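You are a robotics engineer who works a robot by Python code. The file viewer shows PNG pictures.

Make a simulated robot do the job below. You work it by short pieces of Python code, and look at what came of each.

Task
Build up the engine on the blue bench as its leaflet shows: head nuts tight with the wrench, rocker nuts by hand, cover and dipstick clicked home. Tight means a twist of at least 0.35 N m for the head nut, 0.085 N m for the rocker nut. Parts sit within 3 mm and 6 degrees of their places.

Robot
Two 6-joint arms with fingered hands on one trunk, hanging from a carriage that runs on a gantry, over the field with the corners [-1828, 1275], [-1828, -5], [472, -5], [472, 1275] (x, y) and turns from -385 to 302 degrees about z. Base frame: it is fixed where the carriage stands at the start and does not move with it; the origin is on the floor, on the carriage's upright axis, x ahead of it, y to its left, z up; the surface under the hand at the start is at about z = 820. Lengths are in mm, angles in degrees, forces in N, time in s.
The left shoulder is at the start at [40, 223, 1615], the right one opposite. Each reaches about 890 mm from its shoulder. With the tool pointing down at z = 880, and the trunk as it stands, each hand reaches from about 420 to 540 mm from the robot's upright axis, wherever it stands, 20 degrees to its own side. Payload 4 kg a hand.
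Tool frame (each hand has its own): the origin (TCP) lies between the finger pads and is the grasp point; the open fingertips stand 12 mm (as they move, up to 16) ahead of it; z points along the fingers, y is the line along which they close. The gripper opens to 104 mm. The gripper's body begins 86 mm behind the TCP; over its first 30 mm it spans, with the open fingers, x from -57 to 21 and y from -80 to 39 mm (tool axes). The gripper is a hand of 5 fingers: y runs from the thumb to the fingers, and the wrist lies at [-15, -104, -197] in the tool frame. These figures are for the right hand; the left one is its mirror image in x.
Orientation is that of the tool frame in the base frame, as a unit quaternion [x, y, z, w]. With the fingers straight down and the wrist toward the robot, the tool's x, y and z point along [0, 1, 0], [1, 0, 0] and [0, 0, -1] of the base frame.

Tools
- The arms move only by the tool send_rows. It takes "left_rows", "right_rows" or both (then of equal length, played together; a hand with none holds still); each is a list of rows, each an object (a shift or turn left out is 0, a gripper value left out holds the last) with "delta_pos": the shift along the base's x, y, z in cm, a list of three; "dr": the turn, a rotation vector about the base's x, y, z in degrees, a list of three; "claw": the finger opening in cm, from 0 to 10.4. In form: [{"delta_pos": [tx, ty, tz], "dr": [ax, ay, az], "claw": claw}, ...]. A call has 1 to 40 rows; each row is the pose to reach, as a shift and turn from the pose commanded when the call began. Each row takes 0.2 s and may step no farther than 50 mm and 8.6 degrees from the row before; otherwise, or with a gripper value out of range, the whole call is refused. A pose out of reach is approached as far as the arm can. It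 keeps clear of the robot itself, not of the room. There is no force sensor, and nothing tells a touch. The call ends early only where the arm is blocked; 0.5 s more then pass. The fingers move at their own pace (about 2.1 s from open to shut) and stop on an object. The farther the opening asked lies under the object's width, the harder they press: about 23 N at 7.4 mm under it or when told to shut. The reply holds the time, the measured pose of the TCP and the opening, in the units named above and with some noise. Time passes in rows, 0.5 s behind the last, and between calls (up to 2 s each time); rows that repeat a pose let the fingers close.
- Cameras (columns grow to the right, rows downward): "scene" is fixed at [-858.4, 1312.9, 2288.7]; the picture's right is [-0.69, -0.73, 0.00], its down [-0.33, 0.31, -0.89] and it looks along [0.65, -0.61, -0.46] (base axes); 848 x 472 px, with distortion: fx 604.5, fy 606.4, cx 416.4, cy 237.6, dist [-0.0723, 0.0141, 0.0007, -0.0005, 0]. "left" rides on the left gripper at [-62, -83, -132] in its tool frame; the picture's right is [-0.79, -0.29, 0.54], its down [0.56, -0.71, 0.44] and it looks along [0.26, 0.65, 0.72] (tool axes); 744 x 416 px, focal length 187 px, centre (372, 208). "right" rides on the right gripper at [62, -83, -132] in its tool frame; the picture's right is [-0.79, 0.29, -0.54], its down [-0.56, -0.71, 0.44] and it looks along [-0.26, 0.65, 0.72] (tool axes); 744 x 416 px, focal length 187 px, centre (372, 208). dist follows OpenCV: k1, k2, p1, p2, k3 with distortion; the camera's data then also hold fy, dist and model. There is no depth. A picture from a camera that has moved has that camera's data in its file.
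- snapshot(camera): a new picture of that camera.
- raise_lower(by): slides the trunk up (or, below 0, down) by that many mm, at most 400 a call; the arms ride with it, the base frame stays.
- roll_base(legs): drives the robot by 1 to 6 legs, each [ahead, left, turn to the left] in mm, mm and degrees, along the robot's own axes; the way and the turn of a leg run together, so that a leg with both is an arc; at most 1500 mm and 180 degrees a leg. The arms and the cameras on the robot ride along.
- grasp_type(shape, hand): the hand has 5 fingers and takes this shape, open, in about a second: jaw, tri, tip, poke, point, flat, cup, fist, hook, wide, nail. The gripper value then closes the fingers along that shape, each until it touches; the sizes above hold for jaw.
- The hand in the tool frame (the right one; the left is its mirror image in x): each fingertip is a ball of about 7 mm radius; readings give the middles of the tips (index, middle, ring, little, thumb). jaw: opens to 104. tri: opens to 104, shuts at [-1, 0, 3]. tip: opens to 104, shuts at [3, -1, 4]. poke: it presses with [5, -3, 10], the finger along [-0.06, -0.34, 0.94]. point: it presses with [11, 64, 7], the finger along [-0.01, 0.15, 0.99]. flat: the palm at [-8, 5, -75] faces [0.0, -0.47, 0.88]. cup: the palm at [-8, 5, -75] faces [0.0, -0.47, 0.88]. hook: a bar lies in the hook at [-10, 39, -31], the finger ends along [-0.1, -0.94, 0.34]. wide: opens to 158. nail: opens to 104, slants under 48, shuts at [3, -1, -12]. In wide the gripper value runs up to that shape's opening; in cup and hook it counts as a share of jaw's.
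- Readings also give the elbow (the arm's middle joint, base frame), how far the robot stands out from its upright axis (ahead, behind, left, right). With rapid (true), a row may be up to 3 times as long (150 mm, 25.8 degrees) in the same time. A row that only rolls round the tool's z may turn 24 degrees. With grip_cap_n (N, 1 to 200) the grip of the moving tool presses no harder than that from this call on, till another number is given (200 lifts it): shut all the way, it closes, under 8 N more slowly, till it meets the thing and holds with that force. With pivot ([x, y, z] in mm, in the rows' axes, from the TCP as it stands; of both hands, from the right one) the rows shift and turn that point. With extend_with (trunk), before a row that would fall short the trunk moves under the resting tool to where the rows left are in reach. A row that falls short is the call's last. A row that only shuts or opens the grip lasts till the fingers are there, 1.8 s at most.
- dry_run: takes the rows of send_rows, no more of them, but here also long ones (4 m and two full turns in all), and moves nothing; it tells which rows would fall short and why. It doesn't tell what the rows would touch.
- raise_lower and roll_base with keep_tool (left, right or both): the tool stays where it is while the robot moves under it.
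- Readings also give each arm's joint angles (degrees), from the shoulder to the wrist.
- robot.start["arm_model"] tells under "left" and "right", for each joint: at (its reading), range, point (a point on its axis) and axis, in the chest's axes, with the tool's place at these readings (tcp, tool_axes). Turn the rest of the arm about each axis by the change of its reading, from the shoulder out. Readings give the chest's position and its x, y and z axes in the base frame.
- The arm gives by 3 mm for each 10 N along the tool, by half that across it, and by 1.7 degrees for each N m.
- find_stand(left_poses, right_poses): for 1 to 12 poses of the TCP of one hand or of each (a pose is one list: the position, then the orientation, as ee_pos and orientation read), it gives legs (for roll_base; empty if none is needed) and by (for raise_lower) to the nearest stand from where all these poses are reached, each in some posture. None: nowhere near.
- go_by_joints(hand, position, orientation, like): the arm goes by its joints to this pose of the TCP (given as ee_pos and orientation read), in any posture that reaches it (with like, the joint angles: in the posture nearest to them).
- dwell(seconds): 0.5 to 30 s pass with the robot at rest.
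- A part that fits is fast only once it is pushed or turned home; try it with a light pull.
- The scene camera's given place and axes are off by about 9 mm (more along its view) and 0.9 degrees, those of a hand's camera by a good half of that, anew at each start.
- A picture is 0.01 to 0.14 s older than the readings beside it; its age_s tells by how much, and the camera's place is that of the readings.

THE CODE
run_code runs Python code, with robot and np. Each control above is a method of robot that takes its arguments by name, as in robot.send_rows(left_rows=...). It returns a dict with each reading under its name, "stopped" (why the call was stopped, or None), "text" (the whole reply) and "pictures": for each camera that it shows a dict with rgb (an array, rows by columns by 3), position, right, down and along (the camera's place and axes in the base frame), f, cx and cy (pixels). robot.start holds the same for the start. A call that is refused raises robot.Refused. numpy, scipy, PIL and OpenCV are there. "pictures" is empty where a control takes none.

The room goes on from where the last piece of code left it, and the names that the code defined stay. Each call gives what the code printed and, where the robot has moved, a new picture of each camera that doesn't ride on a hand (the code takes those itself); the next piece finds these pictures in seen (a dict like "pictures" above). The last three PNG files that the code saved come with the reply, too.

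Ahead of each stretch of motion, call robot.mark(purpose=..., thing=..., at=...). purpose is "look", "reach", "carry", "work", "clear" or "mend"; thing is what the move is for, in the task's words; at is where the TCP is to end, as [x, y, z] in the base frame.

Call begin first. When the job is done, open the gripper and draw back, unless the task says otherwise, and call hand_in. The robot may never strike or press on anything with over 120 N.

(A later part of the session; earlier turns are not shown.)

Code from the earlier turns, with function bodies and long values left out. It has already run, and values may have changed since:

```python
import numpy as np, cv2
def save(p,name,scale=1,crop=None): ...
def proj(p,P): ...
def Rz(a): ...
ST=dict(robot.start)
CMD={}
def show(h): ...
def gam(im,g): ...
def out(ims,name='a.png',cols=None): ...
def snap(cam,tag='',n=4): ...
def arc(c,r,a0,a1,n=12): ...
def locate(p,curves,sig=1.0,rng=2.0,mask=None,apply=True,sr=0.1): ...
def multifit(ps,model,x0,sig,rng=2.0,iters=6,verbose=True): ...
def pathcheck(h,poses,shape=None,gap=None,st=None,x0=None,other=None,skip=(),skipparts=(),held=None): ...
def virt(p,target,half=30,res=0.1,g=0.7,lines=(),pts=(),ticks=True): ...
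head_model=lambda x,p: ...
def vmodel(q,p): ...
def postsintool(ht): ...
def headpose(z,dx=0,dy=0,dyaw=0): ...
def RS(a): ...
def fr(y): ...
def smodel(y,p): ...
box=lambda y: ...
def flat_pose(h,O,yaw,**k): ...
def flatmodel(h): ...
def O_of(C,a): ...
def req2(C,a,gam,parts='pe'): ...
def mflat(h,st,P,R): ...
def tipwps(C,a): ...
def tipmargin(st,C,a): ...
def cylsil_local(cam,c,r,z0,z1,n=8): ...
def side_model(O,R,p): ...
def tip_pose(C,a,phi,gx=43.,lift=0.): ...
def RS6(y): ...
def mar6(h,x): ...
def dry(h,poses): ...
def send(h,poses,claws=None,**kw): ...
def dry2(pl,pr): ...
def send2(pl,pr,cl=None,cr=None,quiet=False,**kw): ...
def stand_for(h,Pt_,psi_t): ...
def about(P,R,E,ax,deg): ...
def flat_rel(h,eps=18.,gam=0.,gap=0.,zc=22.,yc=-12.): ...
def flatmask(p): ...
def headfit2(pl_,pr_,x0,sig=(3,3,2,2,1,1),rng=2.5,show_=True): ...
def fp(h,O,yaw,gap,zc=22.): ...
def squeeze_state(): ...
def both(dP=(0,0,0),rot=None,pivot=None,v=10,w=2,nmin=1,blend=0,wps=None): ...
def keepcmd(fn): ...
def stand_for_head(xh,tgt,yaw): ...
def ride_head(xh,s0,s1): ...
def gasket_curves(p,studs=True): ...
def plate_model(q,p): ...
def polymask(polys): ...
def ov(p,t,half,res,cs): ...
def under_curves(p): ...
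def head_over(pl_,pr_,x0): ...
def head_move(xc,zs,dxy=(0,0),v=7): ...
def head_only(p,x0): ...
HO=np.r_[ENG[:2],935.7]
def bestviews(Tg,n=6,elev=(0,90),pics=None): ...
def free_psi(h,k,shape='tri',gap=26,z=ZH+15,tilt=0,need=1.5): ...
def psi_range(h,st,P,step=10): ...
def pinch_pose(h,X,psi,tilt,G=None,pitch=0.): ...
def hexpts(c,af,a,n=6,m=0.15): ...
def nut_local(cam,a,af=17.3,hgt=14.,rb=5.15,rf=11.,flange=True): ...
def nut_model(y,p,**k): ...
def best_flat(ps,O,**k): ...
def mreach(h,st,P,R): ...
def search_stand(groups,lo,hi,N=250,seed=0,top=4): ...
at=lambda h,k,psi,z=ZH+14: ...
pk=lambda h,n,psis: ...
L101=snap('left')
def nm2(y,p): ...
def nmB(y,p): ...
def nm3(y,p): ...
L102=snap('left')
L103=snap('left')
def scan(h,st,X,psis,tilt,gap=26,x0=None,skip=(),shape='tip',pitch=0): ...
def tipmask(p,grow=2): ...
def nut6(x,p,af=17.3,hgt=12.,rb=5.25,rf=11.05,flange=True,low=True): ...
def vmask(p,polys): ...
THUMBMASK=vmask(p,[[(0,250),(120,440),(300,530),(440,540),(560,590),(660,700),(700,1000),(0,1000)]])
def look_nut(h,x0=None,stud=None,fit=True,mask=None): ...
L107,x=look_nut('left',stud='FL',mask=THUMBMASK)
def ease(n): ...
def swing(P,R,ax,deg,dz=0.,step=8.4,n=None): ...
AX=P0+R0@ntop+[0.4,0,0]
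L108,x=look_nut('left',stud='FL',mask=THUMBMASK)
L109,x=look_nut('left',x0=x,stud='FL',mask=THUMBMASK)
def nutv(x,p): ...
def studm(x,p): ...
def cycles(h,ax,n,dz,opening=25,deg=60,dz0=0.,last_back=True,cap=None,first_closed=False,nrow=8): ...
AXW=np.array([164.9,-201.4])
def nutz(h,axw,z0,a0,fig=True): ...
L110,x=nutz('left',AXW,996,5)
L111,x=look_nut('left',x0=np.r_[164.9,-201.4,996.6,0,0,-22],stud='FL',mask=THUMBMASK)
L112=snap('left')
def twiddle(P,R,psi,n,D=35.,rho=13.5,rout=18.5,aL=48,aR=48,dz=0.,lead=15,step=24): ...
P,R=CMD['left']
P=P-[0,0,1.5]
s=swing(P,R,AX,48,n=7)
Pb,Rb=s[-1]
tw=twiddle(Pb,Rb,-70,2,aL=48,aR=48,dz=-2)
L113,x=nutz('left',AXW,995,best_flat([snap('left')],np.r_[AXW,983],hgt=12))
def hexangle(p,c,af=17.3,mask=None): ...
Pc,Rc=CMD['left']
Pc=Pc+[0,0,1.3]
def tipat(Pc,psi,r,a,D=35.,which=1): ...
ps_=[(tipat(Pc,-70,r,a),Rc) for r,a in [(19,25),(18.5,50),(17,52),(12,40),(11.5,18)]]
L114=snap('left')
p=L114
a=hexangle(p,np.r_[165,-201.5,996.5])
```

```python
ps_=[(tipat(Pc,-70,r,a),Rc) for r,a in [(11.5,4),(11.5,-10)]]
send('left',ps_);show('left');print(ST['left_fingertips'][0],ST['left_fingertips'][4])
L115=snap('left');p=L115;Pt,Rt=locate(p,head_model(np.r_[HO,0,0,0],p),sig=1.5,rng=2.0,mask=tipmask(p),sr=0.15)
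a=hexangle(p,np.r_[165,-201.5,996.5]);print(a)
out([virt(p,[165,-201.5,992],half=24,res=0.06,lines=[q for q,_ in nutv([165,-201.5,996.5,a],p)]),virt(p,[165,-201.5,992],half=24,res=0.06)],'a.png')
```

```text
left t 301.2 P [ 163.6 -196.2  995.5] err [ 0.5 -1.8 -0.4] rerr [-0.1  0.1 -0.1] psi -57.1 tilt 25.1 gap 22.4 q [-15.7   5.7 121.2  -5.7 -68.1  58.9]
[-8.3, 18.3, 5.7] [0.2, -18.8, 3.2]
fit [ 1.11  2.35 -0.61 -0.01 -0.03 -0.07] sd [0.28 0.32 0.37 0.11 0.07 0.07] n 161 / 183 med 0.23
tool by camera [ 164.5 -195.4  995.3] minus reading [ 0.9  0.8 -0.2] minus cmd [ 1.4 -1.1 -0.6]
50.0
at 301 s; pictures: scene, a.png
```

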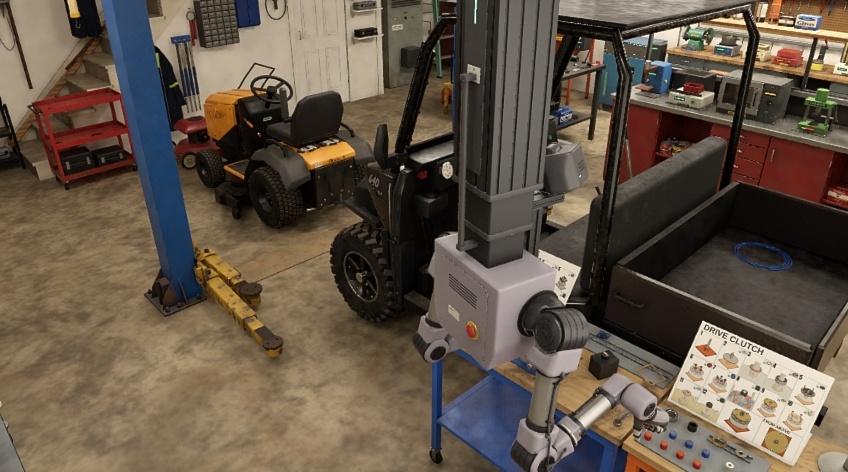

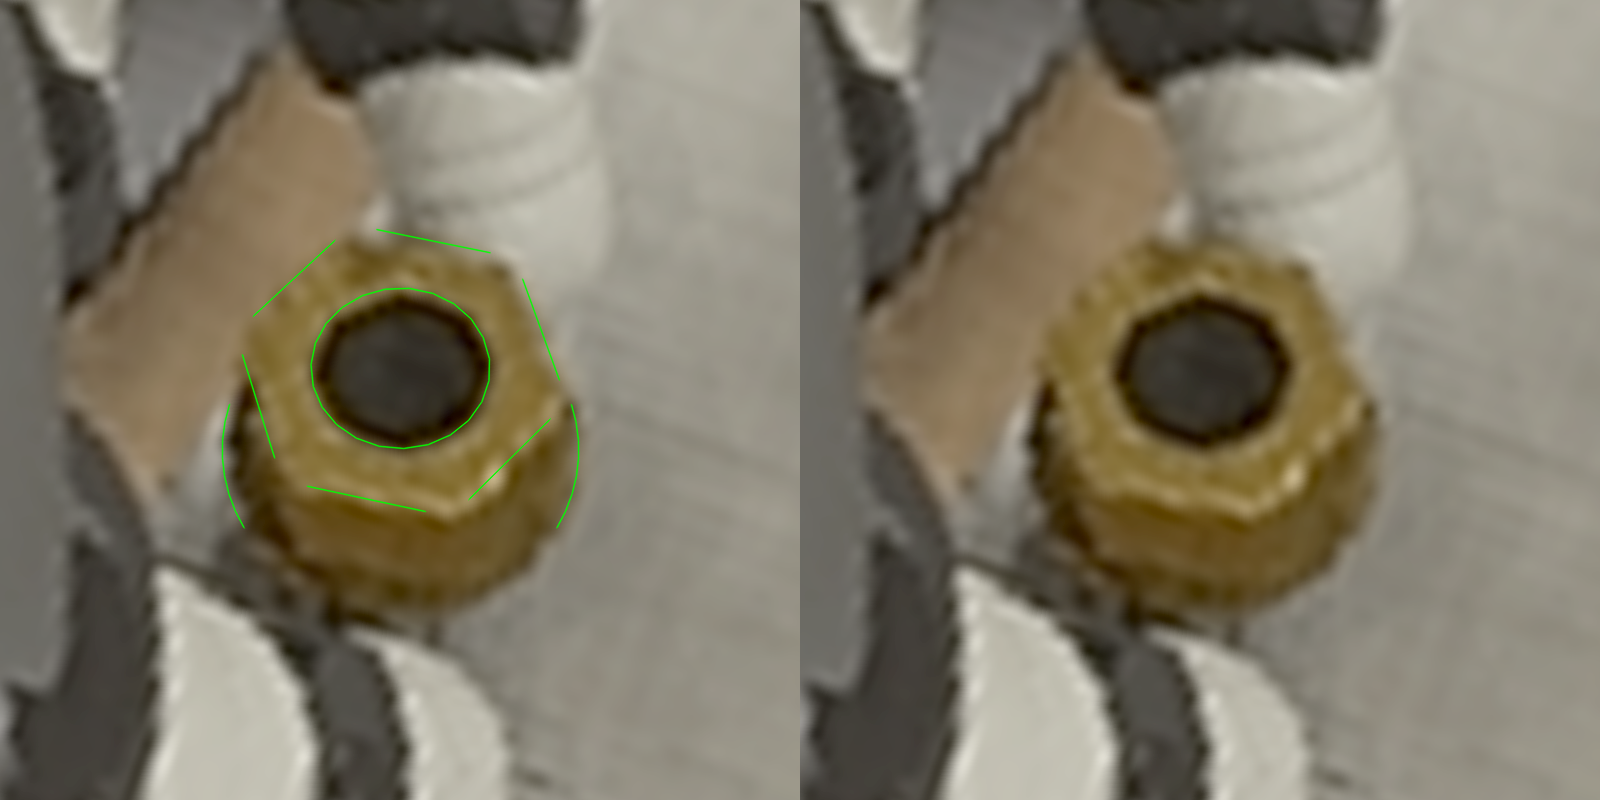

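```python
def relh(p,c=(165,-201.5,996.5),show=False):
    c=np.array(c,float);m=p.get('mask');p['mask']=None
    xb=multifit([p],lambda x,p:[(arc([x[0],x[1],c[2]],x[2],0,360,40),0)],[c[0],c[1],5.1],[1,1,0.2],rng=1.0,verbose=False)
    # centroid of the stud's face inside the bore
    V=np.mgrid[-4.2:4.21:0.15,-4.2:4.21:0.15].reshape(2,-1).T;V=V[np.linalg.norm(V,axis=1)<4.2]
    uv=proj(p,np.c_[V+xb[:2],np.full(len(V),c[2])]).astype(np.float32)
    I=cv2.remap(p['rgb'].astype(np.float32),uv[None,:,0],uv[None,:,1],cv2.INTER_CUBIC)[0][:,2]
    w=np.clip(I-np.percentile(I,3),0,np.percentile(I,70)-np.percentile(I,3));cen=(V*w[:,None]).sum(0)/w.sum()
    d=c-p['position'];hd=d[:2]/np.linalg.norm(d[:2]);p['mask']=m
    return xb.round(2).tolist(),round(float(cen@hd),2),round(float(cen@[-hd[1],hd[0]]),2),round(float(np.linalg.norm(d[:2])/-d[2]),2)
qs=[L107,L108,L109,L110,L111,L112,L113,L114,L115]
for q in qs: print(relh(q))
out([gam(virt(q,[165,-201.5,996.5],half=9,res=0.06),0.6) for q in qs],'a.png',5)
save(L101,'b.png',9,crop=(405,5,480,78))
```

```text
([165.45, -201.71, 5.26], -0.17, 0.09, 0.45)
([164.81, -202.09, 5.22], -0.12, 0.06, 0.45)
([165.26, -201.79, 5.18], -0.12, -0.01, 0.46)
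([165.12, -201.63, 5.19], -0.01, -0.05, 0.46)
([164.88, -201.5, 5.14], -0.12, 0.04, 0.45)
([164.95, -201.62, 5.21], -0.07, -0.07, 0.46)
([164.96, -201.58, 5.2], -0.06, -0.05, 0.47)
([164.87, -201.49, 5.22], 0.02, 0.04, 0.49)
([164.71, -201.36, 5.14], -0.01, 0.12, 0.5)
at 301 s; pictures: a.png, b.png
```

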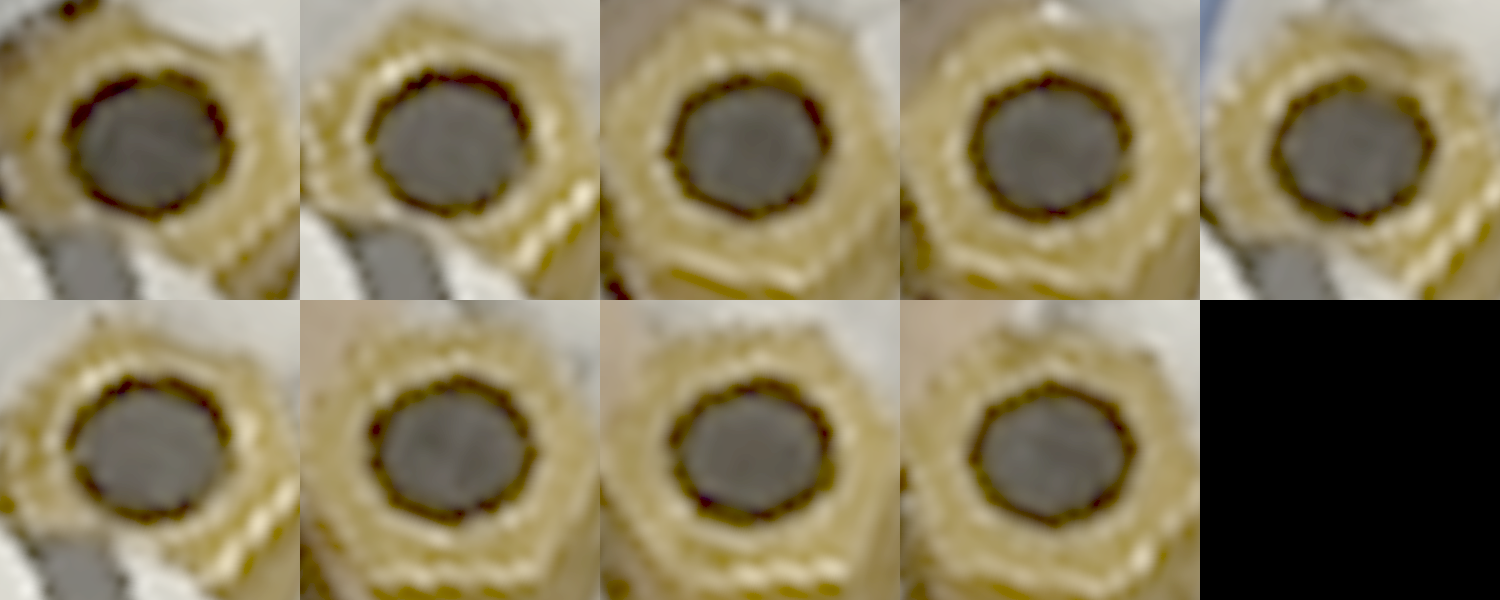

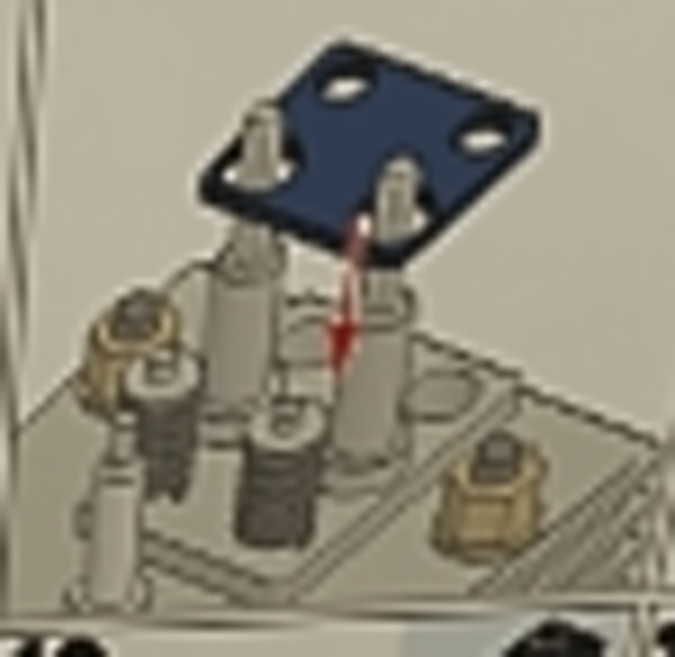

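```python
ps_=[(tipat(Pc,-70,r,a),Rc) for r,a in [(11.5,-26),(11.5,-42),(11.5,-55)]]
send('left',ps_);show('left');print(ST['left_fingertips'][0],ST['left_fingertips'][4])
L116=snap('left');p=L116;Pt,Rt=locate(p,head_model(np.r_[HO,0,0,0],p),sig=1.5,rng=2.0,mask=tipmask(p),sr=0.15)
a=hexangle(p,np.r_[165,-201.5,996.5]);print(a)
out([virt(p,[165,-201.5,992],half=24,res=0.06,lines=[q for q,_ in nutv([165,-201.5,996.5,a],p)]),virt(p,[165,-201.5,992],half=24,res=0.06)],'a.png')
```

```text
left t 302.4 P [ 155.7 -194.5  996.5] err [ 1.2 -2.   0.6] rerr [-0.1  0.1 -0.1] psi -57.1 tilt 25.1 gap 23.7 q [-15.4   3.2 121.2  -7.2 -68.3  57.3]
[-6.4, 17.3, 3.8] [0.2, -18.8, 3.2]
fit [ 1.26  2.16  0.27 -0.04 -0.   -0.12] sd [0.27 0.32 0.38 0.12 0.07 0.07] n 156 / 181 med 0.19
tool by camera [ 154.9 -193.6  995.6] minus reading [-0.8  0.9 -0.9] minus cmd [ 0.4 -1.2 -0.3]
6.0
at 302 s; pictures: scene, a.png
```

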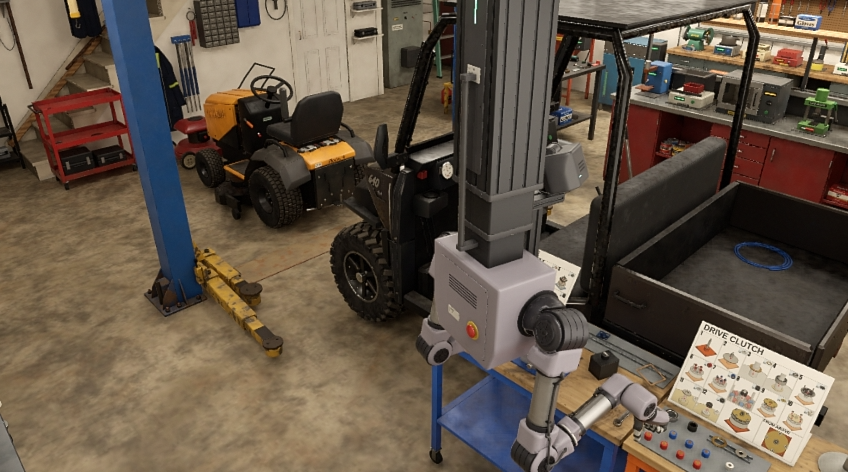

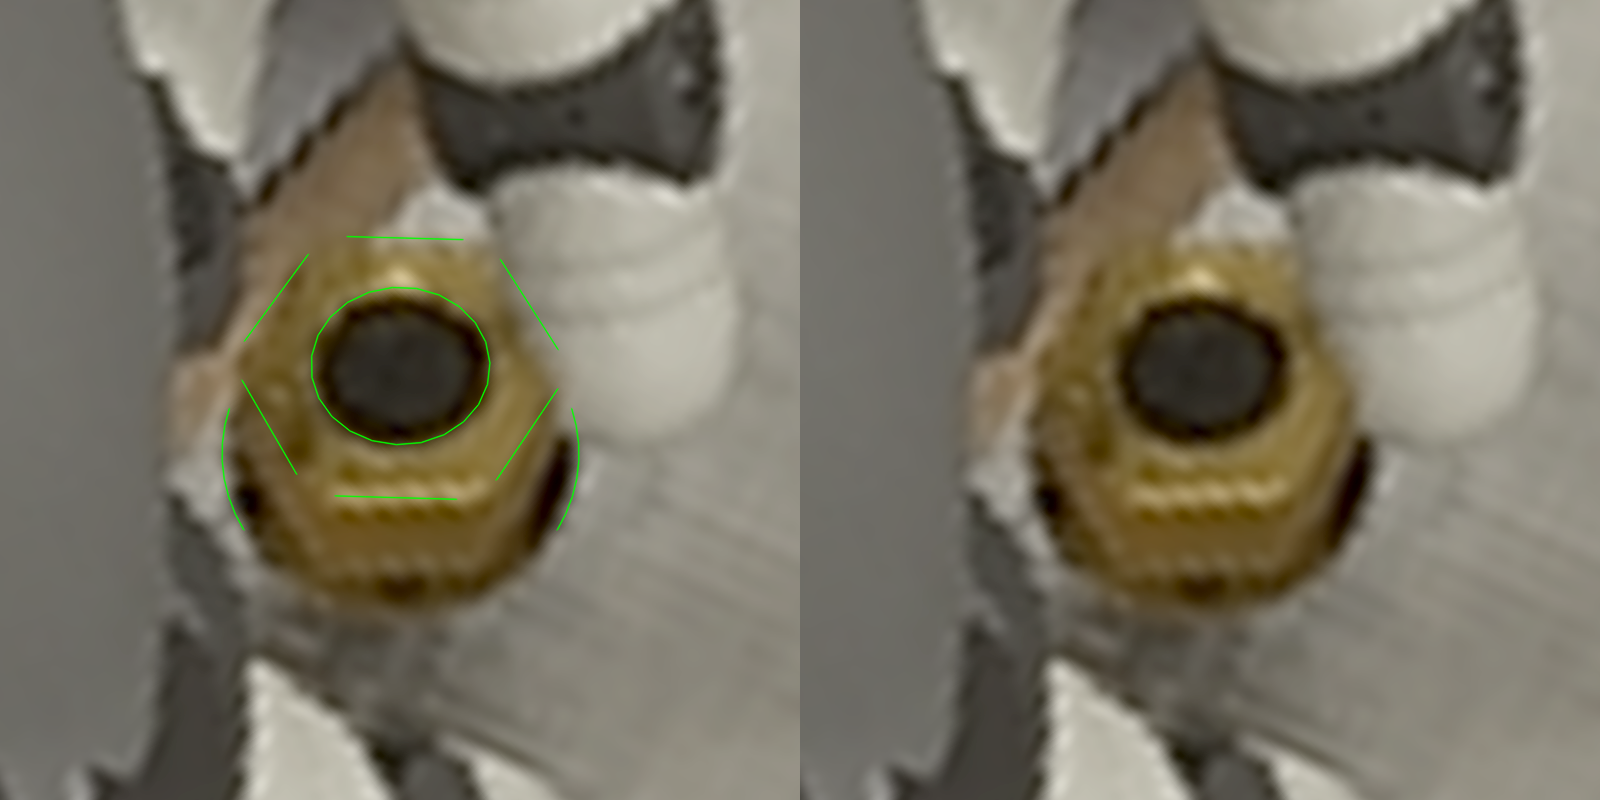

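```python
ps_=[(tipat(Pc,-70,18.5,-62),Rc),((tipat(Pc,-70,18.5,-62)+tipat(Pc,-70,18.5,54,which=-1))/2,Rc)]+[(tipat(Pc,-70,r,a,which=-1),Rc) for r,a in [(18.5,54),(12,45),(11.7,22),(11.7,0),(11.7,-20)]]
send('left',ps_);show('left');print(ST['left_fingertips'][0],ST['left_fingertips'][4])
L117=snap('left');p=L117;Pt,Rt=locate(p,head_model(np.r_[HO,0,0,0],p),sig=1.5,rng=2.0,mask=tipmask(p),sr=0.15)
a=hexangle(p,np.r_[165,-201.5,996.],mask=THUMBMASK);print(a)
out([virt(p,[165,-201.5,992],half=24,res=0.06,lines=[q for q,_ in nutv([165,-201.5,996.,a],p)]),virt(p,[165,-201.5,992],half=24,res=0.06)],'a.png')
```

```text
left t 304.3 P [ 172.  -204.   995.4] err [-1.1  0.2 -0.5] rerr [-0.3  0.2 -0.1] psi -57.1 tilt 25.2 gap 22.7 q [-14.9   8.6 120.2  -3.6 -68.1  60.4]
[-6.4, 17.3, 3.8] [-0.4, -21.3, 4.0]
fit [1.28 1.32 0.42 0.02 0.11 0.01] sd [0.26 0.32 0.34 0.11 0.07 0.07] n 171 / 184 med 0.23
tool by camera [ 172.7 -203.3  995.8] minus reading [0.7 0.7 0.4] minus cmd [-0.4  0.9 -0.2]
10.0
at 304 s; pictures: scene, a.png
```

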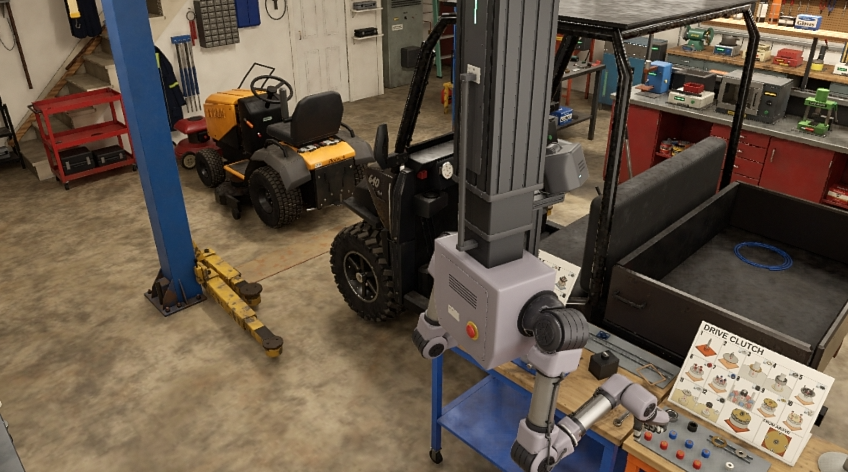

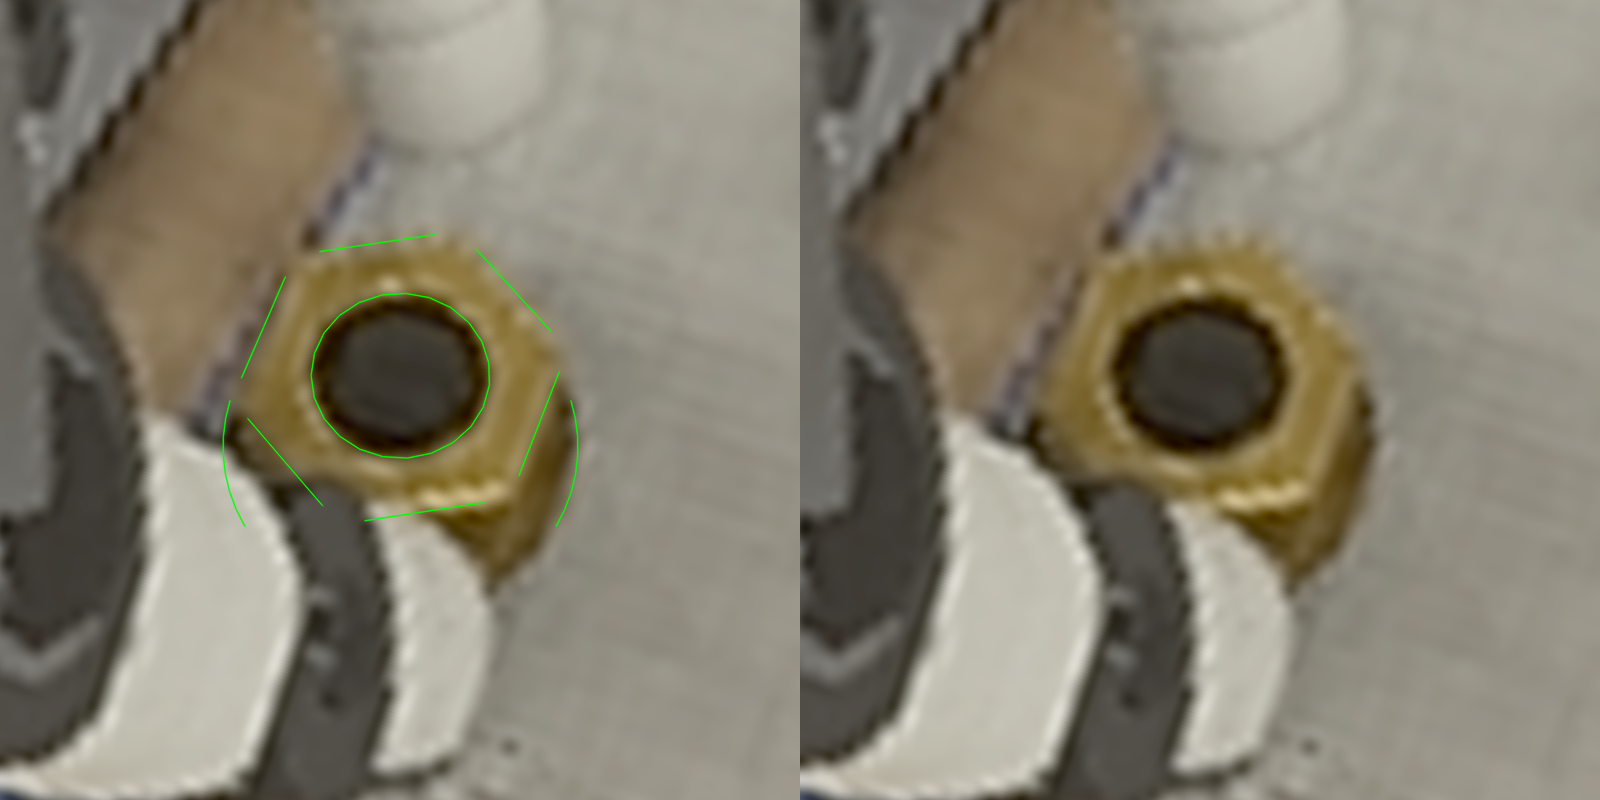

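```python
def roll_rows(Pc,Rc,psi,n,dz,a_out=45,a_in=45,ri=11.7,rt=10.8,D=35.,ro=18.5,lead=9,side=1,start=True,end=True):
    """side=+1: the outer side is +v"""
    aL,aR=(a_out,a_in) if side>0 else (a_in,a_out)
    def half(a0,a1,r,w):
        k=int(np.ceil((a0+a1)/31))
        return [tipat(np.zeros(3),psi,r_,a,D,w) for r_,a in [(ro,a0+lead)]+[(r+(0.3 if i in(0,k) else 0),a) for i,a in enumerate(np.linspace(a0,-a1,k+1))]+[(ro,-a1-lead)]]
    cyc=half(aL,aR,ri,1)+half(aR,aL,rt,-1);ds=cyc*n
    if start: ds=[cyc[0]*np.array([0.55,0.55,1])]+ds
    if end: ds=ds+[cyc[-1]*0.45,np.zeros(3)]
    return [(Pc+d+[0,0,dz*(i+1)/len(ds)],Rc) for i,d in enumerate(ds)]
Pc=Pc-[0,0,0.7]
ps_=[(tipat(Pc,-70,r,a,which=-1),Rc) for r,a in [(11,-45),(18.5,-54)]]+roll_rows(Pc,Rc,-70,3,-1.0,start=False)
print(len(ps_),pathcheck('left',ps_,'tip',22,skip=('studFL','head')))
send('left',ps_);show('left');Pc=CMD['left'][0]
def nutz(h,axw,z0,fig=True,af=17.3,model=None):
    p=snap(h);m=tipmask(p)
    Pt,Rt=locate(p,head_model(np.r_[HO,0,0,0],p),sig=1.5,rng=2.0,mask=m,sr=0.15)
    p['mask']=None;a=hexangle(p,np.r_[axw,z0],af)
    x=multifit([p],model or nutv,[axw[0],axw[1],z0,a],[0.2,0.2,3,4],rng=1.3)
    print('tips-nut',(p['tips'][[0,4]]@Rt.T+Pt).mean(0)-x[:3],'top in tool',Rt.T@(x[:3]-Pt))
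    if fig: out([virt(p,x[:3]-[0,0,5],half=24,res=0.06,lines=[q for q,_ in (model or nutv)(x,p)]),virt(p,x[:3]-[0,0,5],half=24,res=0.06)],'a.png')
    return p,x
L118,x=nutz('left',AXW,995.3)
```

```text
40 {'margin': 13.9, 'clear': (8.0, 'plat', 'indextip', 32), 'jump': 3, 'n': 40, 'x': array([-15.4,   6.9, 120.4,  -4.8, -68. ,  59.5])}
left t 312.8 P [ 166.5 -200.9  995.5] err [-0.6 -1.4  1.3] rerr [-0.1 -0.2 -0.1] psi -57.2 tilt 24.9 gap 23.8 q [-15.3   6.9 120.4  -4.8 -67.9  59.4]
fit [ 1.76  0.66  0.64 -0.03  0.   -0.17] sd [0.26 0.32 0.36 0.11 0.07 0.07] n 155 / 183 med 0.2
tool by camera [ 167.6 -199.5  994. ] minus reading [ 1.1  1.4 -1.5] minus cmd [ 0.5 -0.  -0.3]
fit [ 164.9  -201.46  995.6    49.54] sd [0.11 0.15 0.42 1.72] med [0.12]
tips-nut [-1.3  0.4 -3.4] top in tool [-3.7  0.1 -0.1]
at 313 s; pictures: scene, a.png
```

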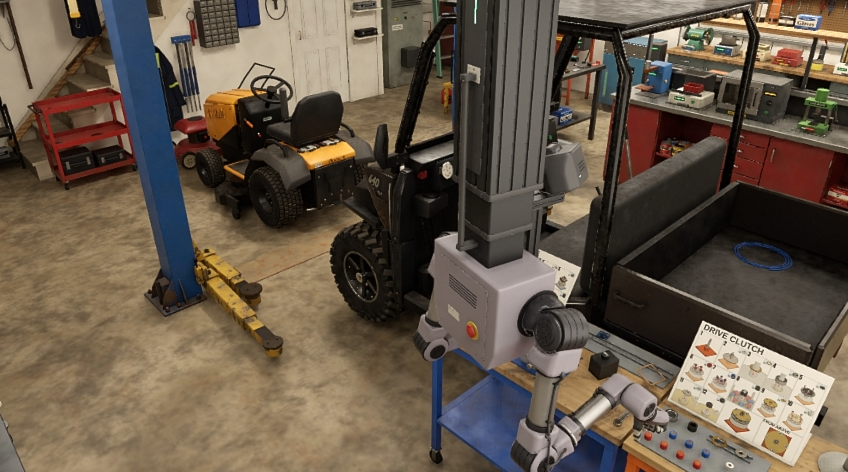

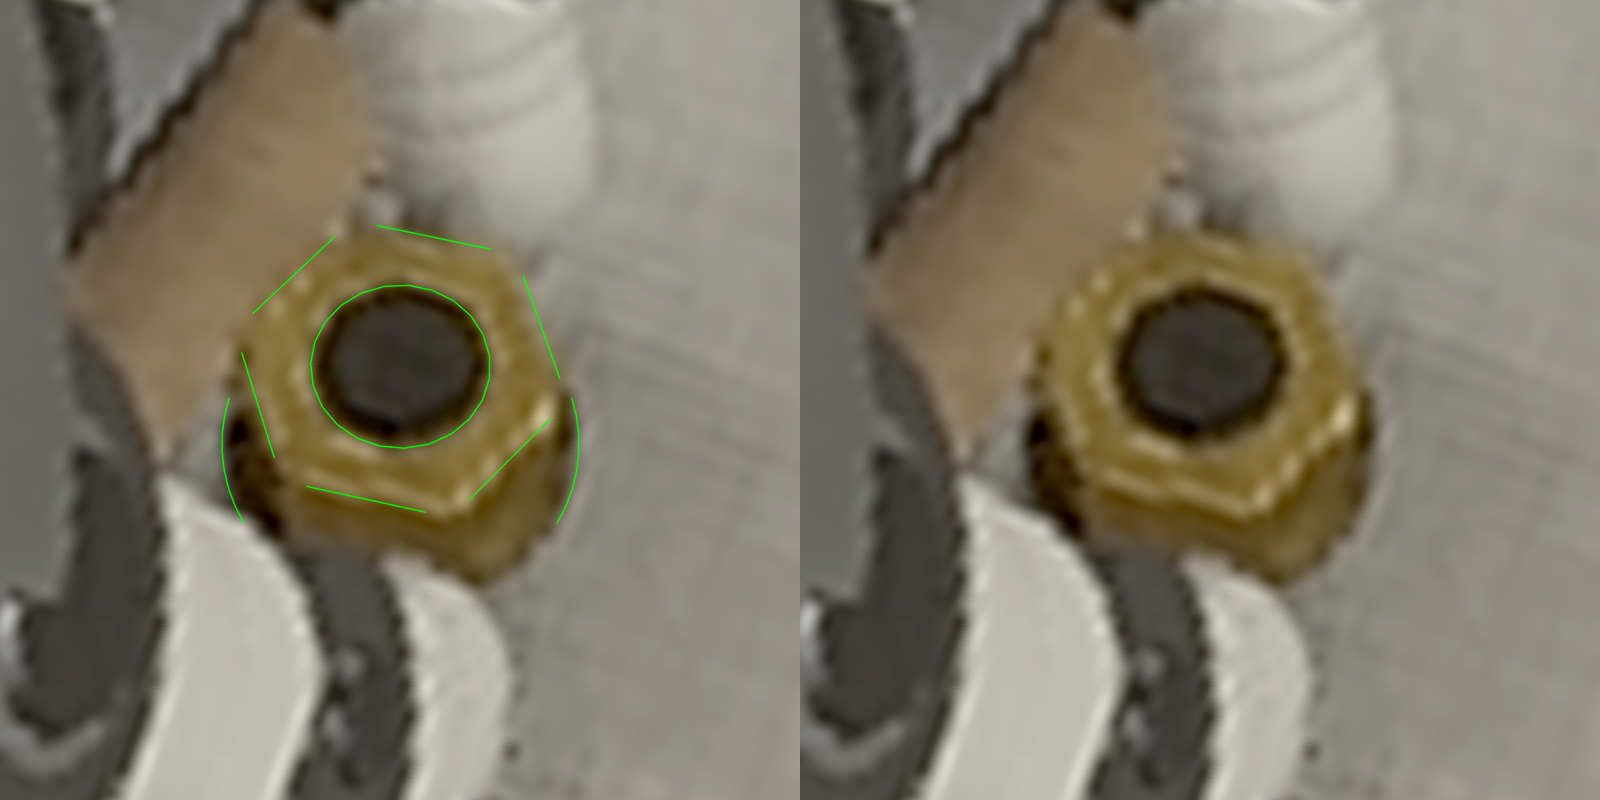

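```python
Pc=CMD['left'][0]+[0,0,0.3]
a_=roll_rows(Pc,Rc,-70,3,-1.0,end=False);b_=roll_rows(Pc-[0,0,1.0],Rc,-70,3,-1.0,start=False)
send('left',a_);send('left',b_);show('left');Pc=CMD['left'][0]
L119,x=nutz('left',AXW,993.7)
```

```text
left t 328.7 P [ 168.1 -199.8  992.6] err [ 1.  -0.3  0.1] rerr [-0.1 -0.1 -0.3] psi -57.3 tilt 25.0 gap 23.0 q [-15.3   6.9 120.1  -4.8 -67.5  59.5]
fit [ 0.95  1.48 -0.77  0.05  0.07 -0.  ] sd [0.26 0.32 0.35 0.11 0.07 0.07] n 161 / 184 med 0.21
tool by camera [ 167.6 -199.6  992.2] minus reading [-0.5  0.2 -0.4] minus cmd [ 0.4 -0.1 -0.3]
fit [ 164.91 -201.39  995.3    56.57] sd [0.11 0.16 0.43 1.69] med [0.14]
tips-nut [-1.5  0.6 -4.6] top in tool [-4.2 -0.1 -1.5]
at 329 s; pictures: scene, a.png
```

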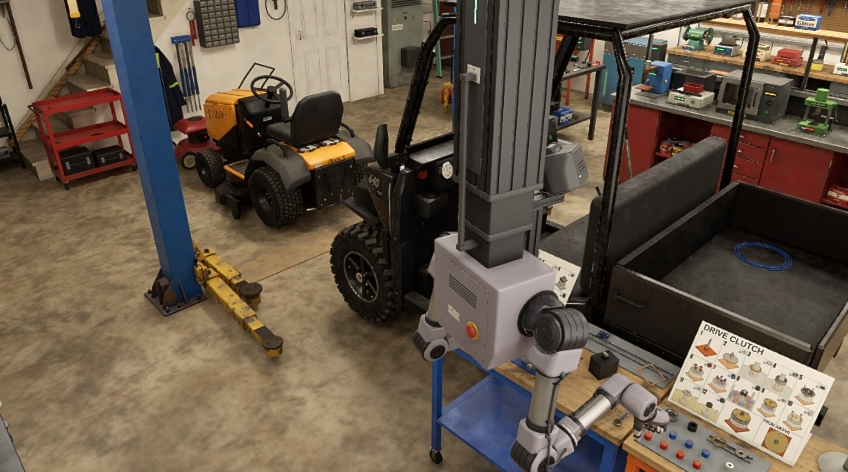

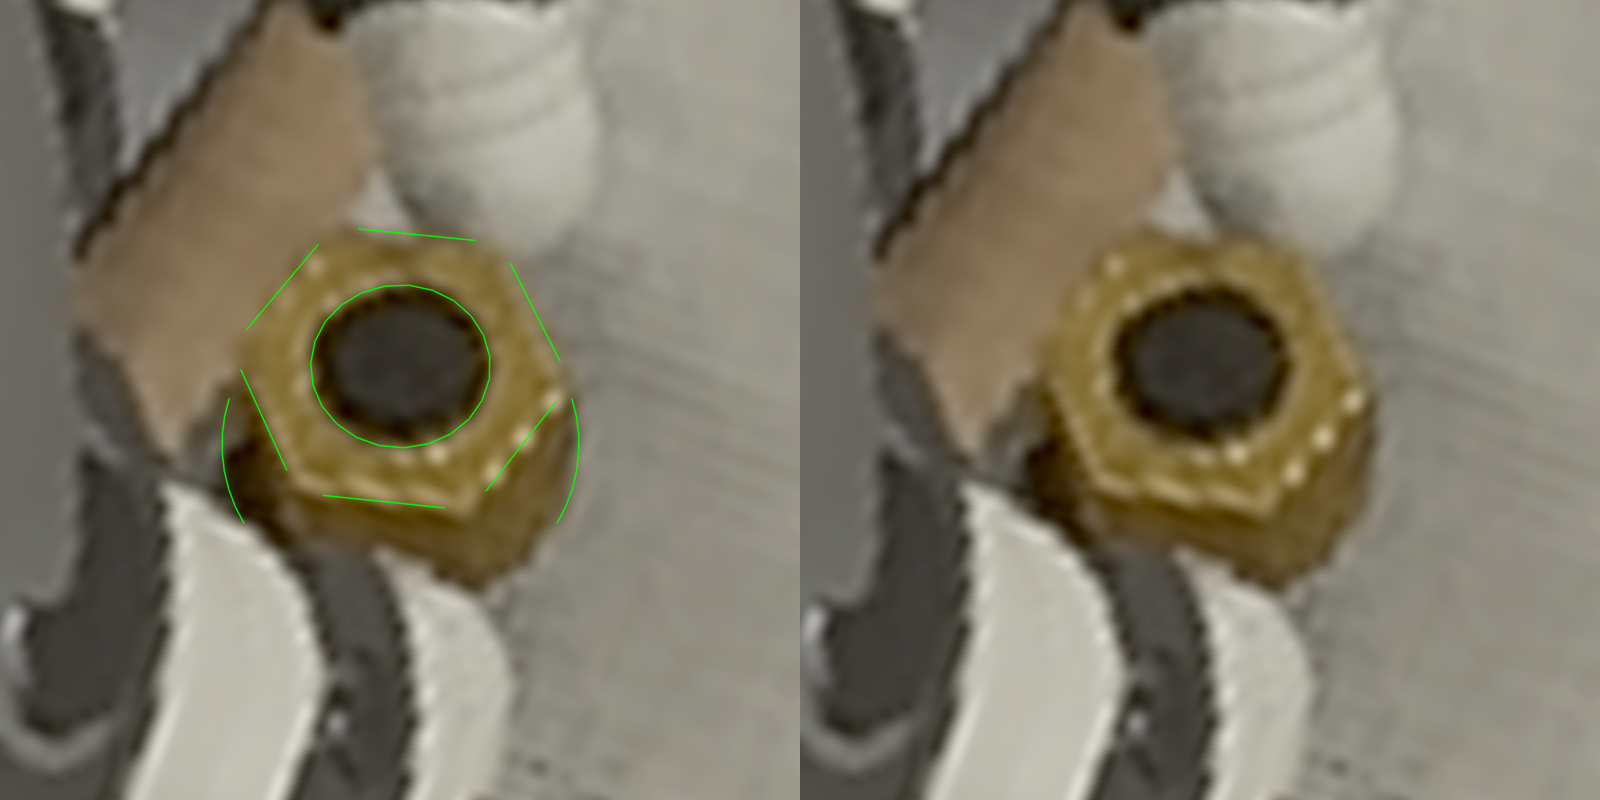

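```python
R23=snap('right',n=8);save(R23,'a.png',2)
print(proj(R23,np.r_[AXW,990]),R23['position'])
s=snap('scene',n=8);print(proj(s,np.r_[AXW,990]))
out([virt(L119,[165,-201.5,985],half=45,res=0.09)],'b.png')
```

```text
[[-346.1 -473.6]] [-315.1   53.7 1121.8]
[[526.7 333.1]]
at 329 s; pictures: a.png, b.png
```

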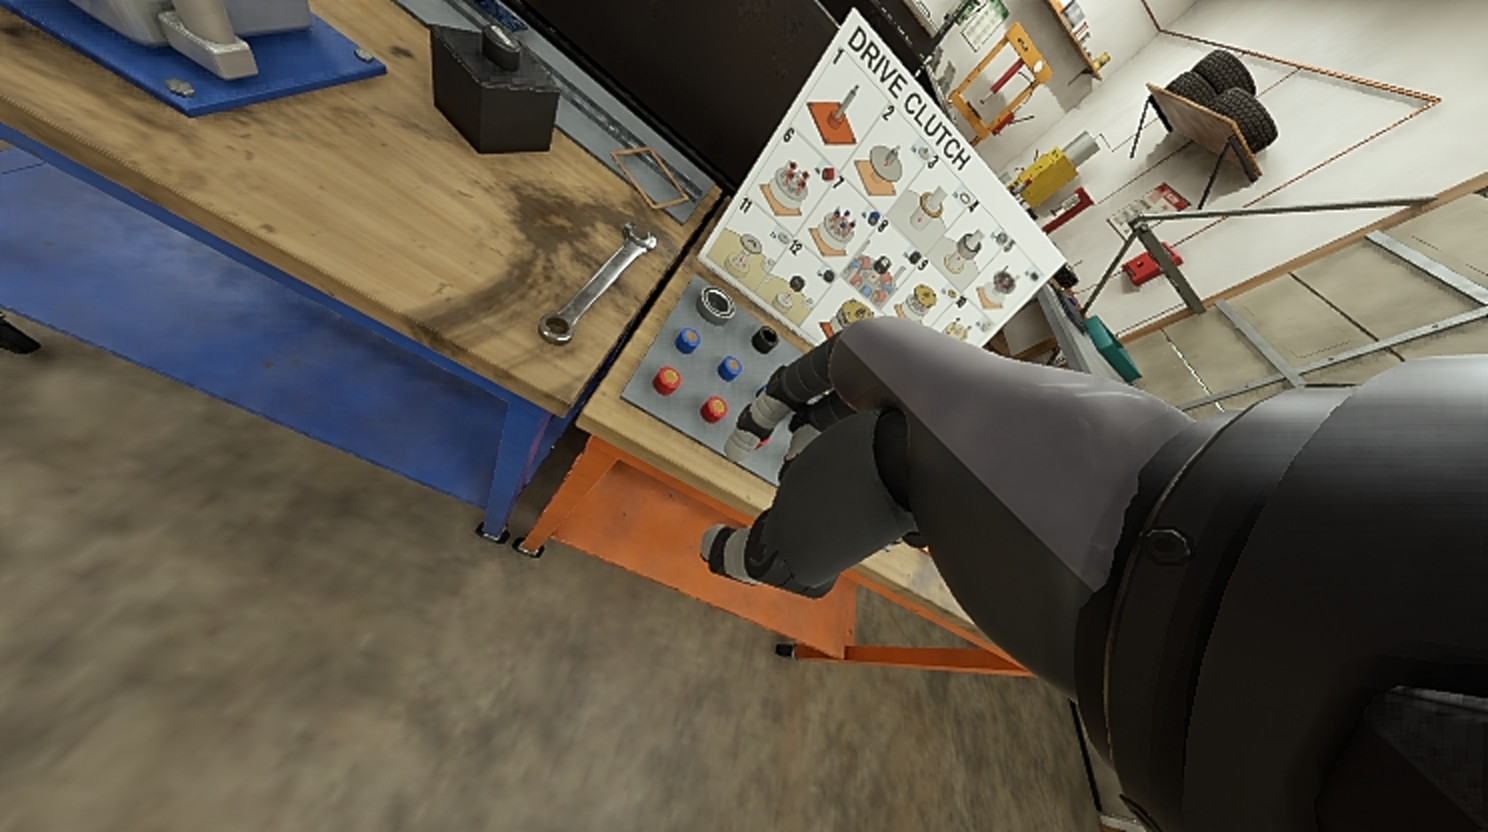

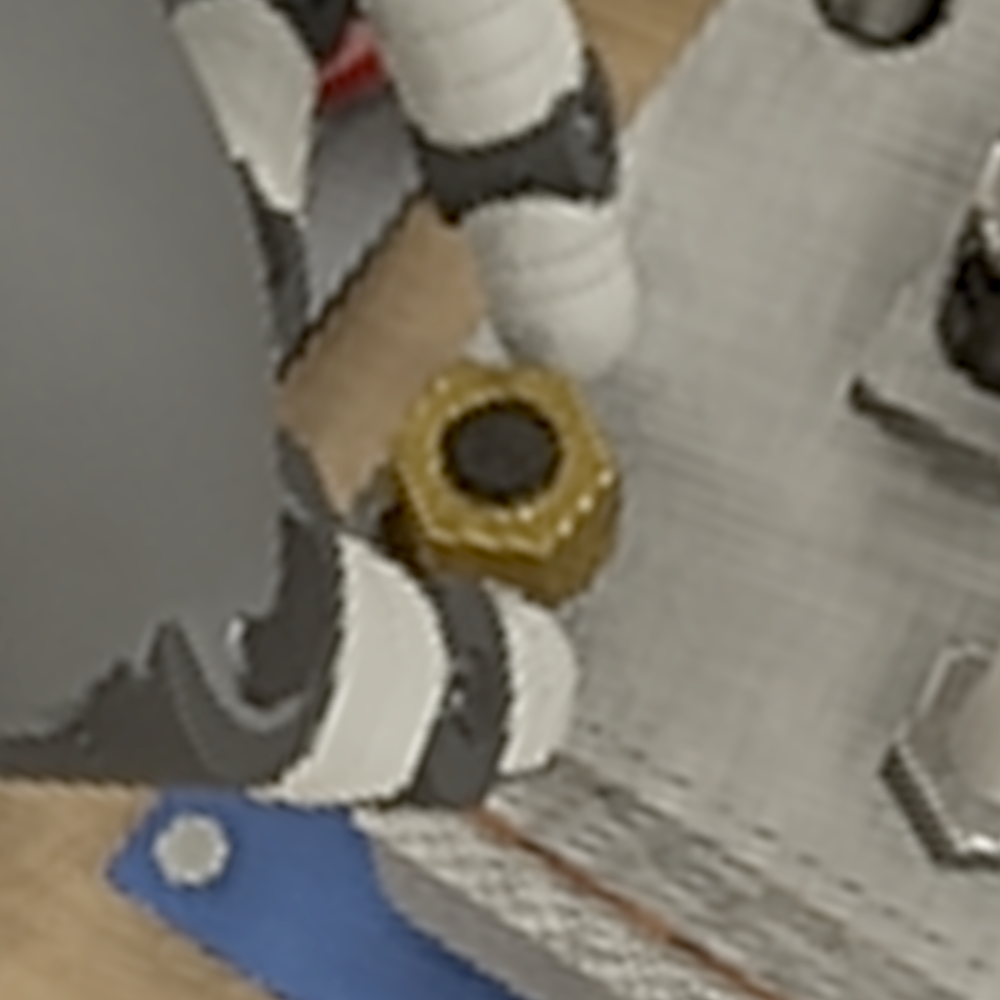

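```python
P,R=CMD['left'];s0=swing(P,R,AX,14,1.7,n=3);P,R=s0[-1]
s=swing(P,R,AX,-34,-0.1,n=5)
send('left',s0+[(P,R)]+s,[22]*3+[0]*6);show('left')
L120=snap('left');p=L120;Pt,Rt=locate(p,head_model(np.r_[HO,0,0,0],p),sig=1.5,rng=2.0,mask=tipmask(p),sr=0.15)
a=hexangle(p,np.r_[165,-201.5,995.3],mask=THUMBMASK);print(a,ST['left_fingertips'][0],ST['left_fingertips'][4])
out([virt(p,[165,-201.5,992],half=24,res=0.06,lines=[q for q,_ in nutv([165,-201.5,995.3,a],p)]),virt(p,[165,-201.5,992],half=24,res=0.06)],'a.png')
```

```text
left t 332.0 P [ 166.4 -202.   994.6] err [-1.4 -1.5  0.5] rerr [ 0.1 -0.1 -0.2] psi -77.2 tilt 24.9 gap 12.8 q [-15.5  19.2 120.6  16.4 -65.1  45.1]
fit [ 1.11  0.93  0.06  0.11  0.04 -0.05] sd [0.29 0.32 0.41 0.11 0.08 0.08] n 154 / 169 med 0.21
tool by camera [ 168.3 -200.4  993.3] minus reading [ 1.9  1.6 -1.3] minus cmd [ 0.5  0.2 -0.9]
24.0 [-7.0, 12.7, 4.3] [0.6, -13.4, 2.7]
at 332 s; pictures: scene, a.png
```

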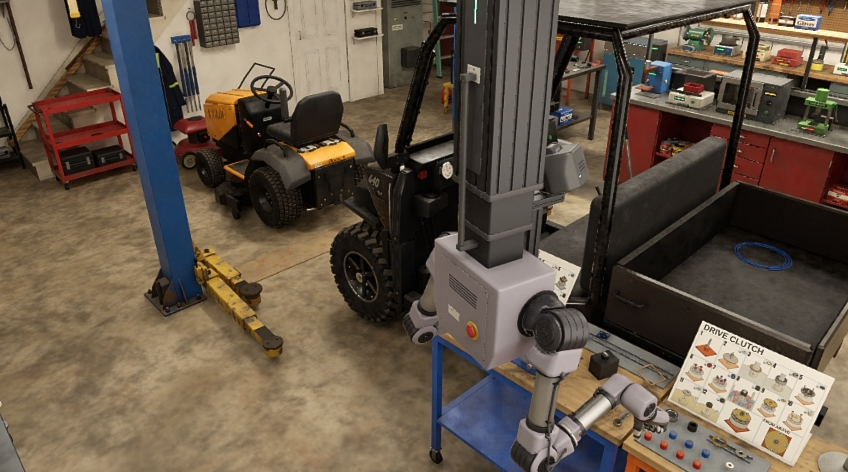

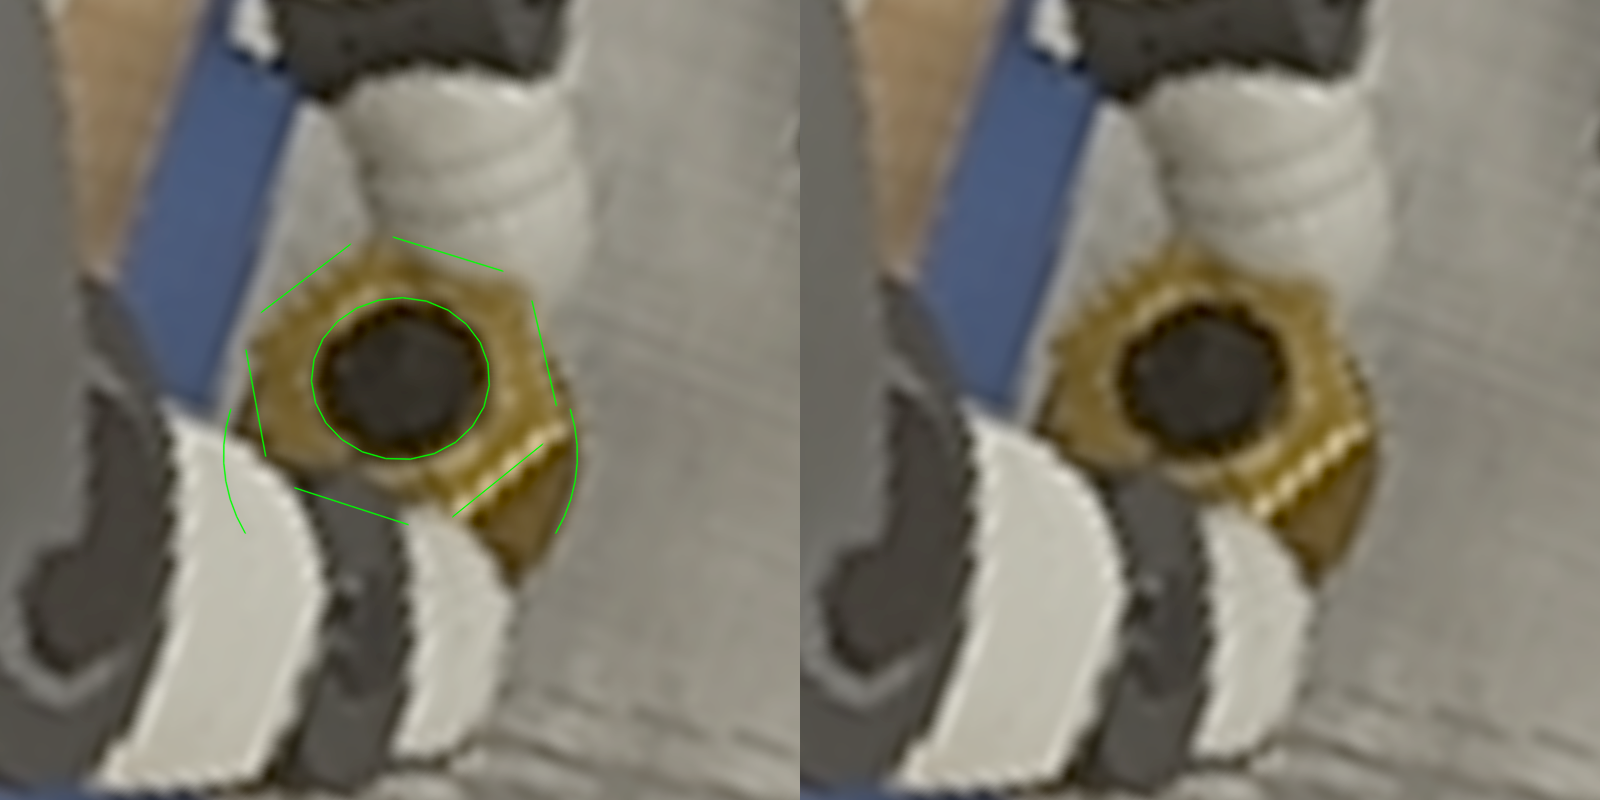

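```python
def strokes(h,ax,n,dz,opening=22,shut=8,deg=60,pre=None,state='open',end='open',cap=None):
    """state 'open': at the start of a stroke with open fingers; 'end': fingers shut at a stroke's end"""
    P,R=CMD[h];seq=[];A=np.r_[ax[:2],0.];k=int(np.ceil(deg/8.58))
    def sw(P,R,d,z): return [(A+Rz(d*s)@(P-A)+[0,0,z*s],Rz(d*s)@R) for s in np.arange(1,k+1)/k]
    if pre: seq.append(pre);P,R=pre[-1][0]
    def back():
        nonlocal P,R
        s=sw(P,R,deg,0);seq.append([((P,R),opening)]+[(q,opening) for q in s]);P,R=s[-1]
    if state=='end': back()
    for i in range(n):
        s=sw(P,R,-deg,dz);seq.append([((P,R),shut)]+[(q,shut) for q in s]);P,R=s[-1]
        if i<n-1 or end=='open': back()
    chunk=[]
    for s in seq+[None]:
        if s is None or len(chunk)+len(s)>40:
            r=send(h,[c[0] for c in chunk],[c[1] for c in chunk],**({} if cap is None else dict(grip_cap_n=cap)));chunk=[]
            print('t',ST['t'],'gap',ST[h+'_finger_gap'],end='; ')
            if r.get('stopped'): break
        if s is not None: chunk+=s
    print();show(h)
P,R=CMD['left']
pre=[(q,8) for q in swing(P,R,AX,-27,-0.2,n=4)]
strokes('left',AX,4,-0.27,pre=pre,state='end')
L121,x=nutz('left',AXW,993.7)
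```

```text
Traceback (most recent call last):
  File "code228", line 23, in <module>
    strokes('left',AX,4,-0.27,pre=pre,state='end')
    ~~~~~~~^^^^^^^^^^^^^^^^^^^^^^^^^^^^^^^^^^^^^^^
  File "code228", line 16, in strokes
    r=send(h,[c[0] for c in chunk],[c[1] for c in chunk],**({} if cap is None else dict(grip_cap_n=cap)));chunk=[]
  File "code159", line 12, in send
    r=robot.send_rows(**{h+'_rows':rows_from(h,ps,cl)},**kw)
Refused: row 2 steps farther than a row can; nothing moved
at 332 s; pictures: scene
```

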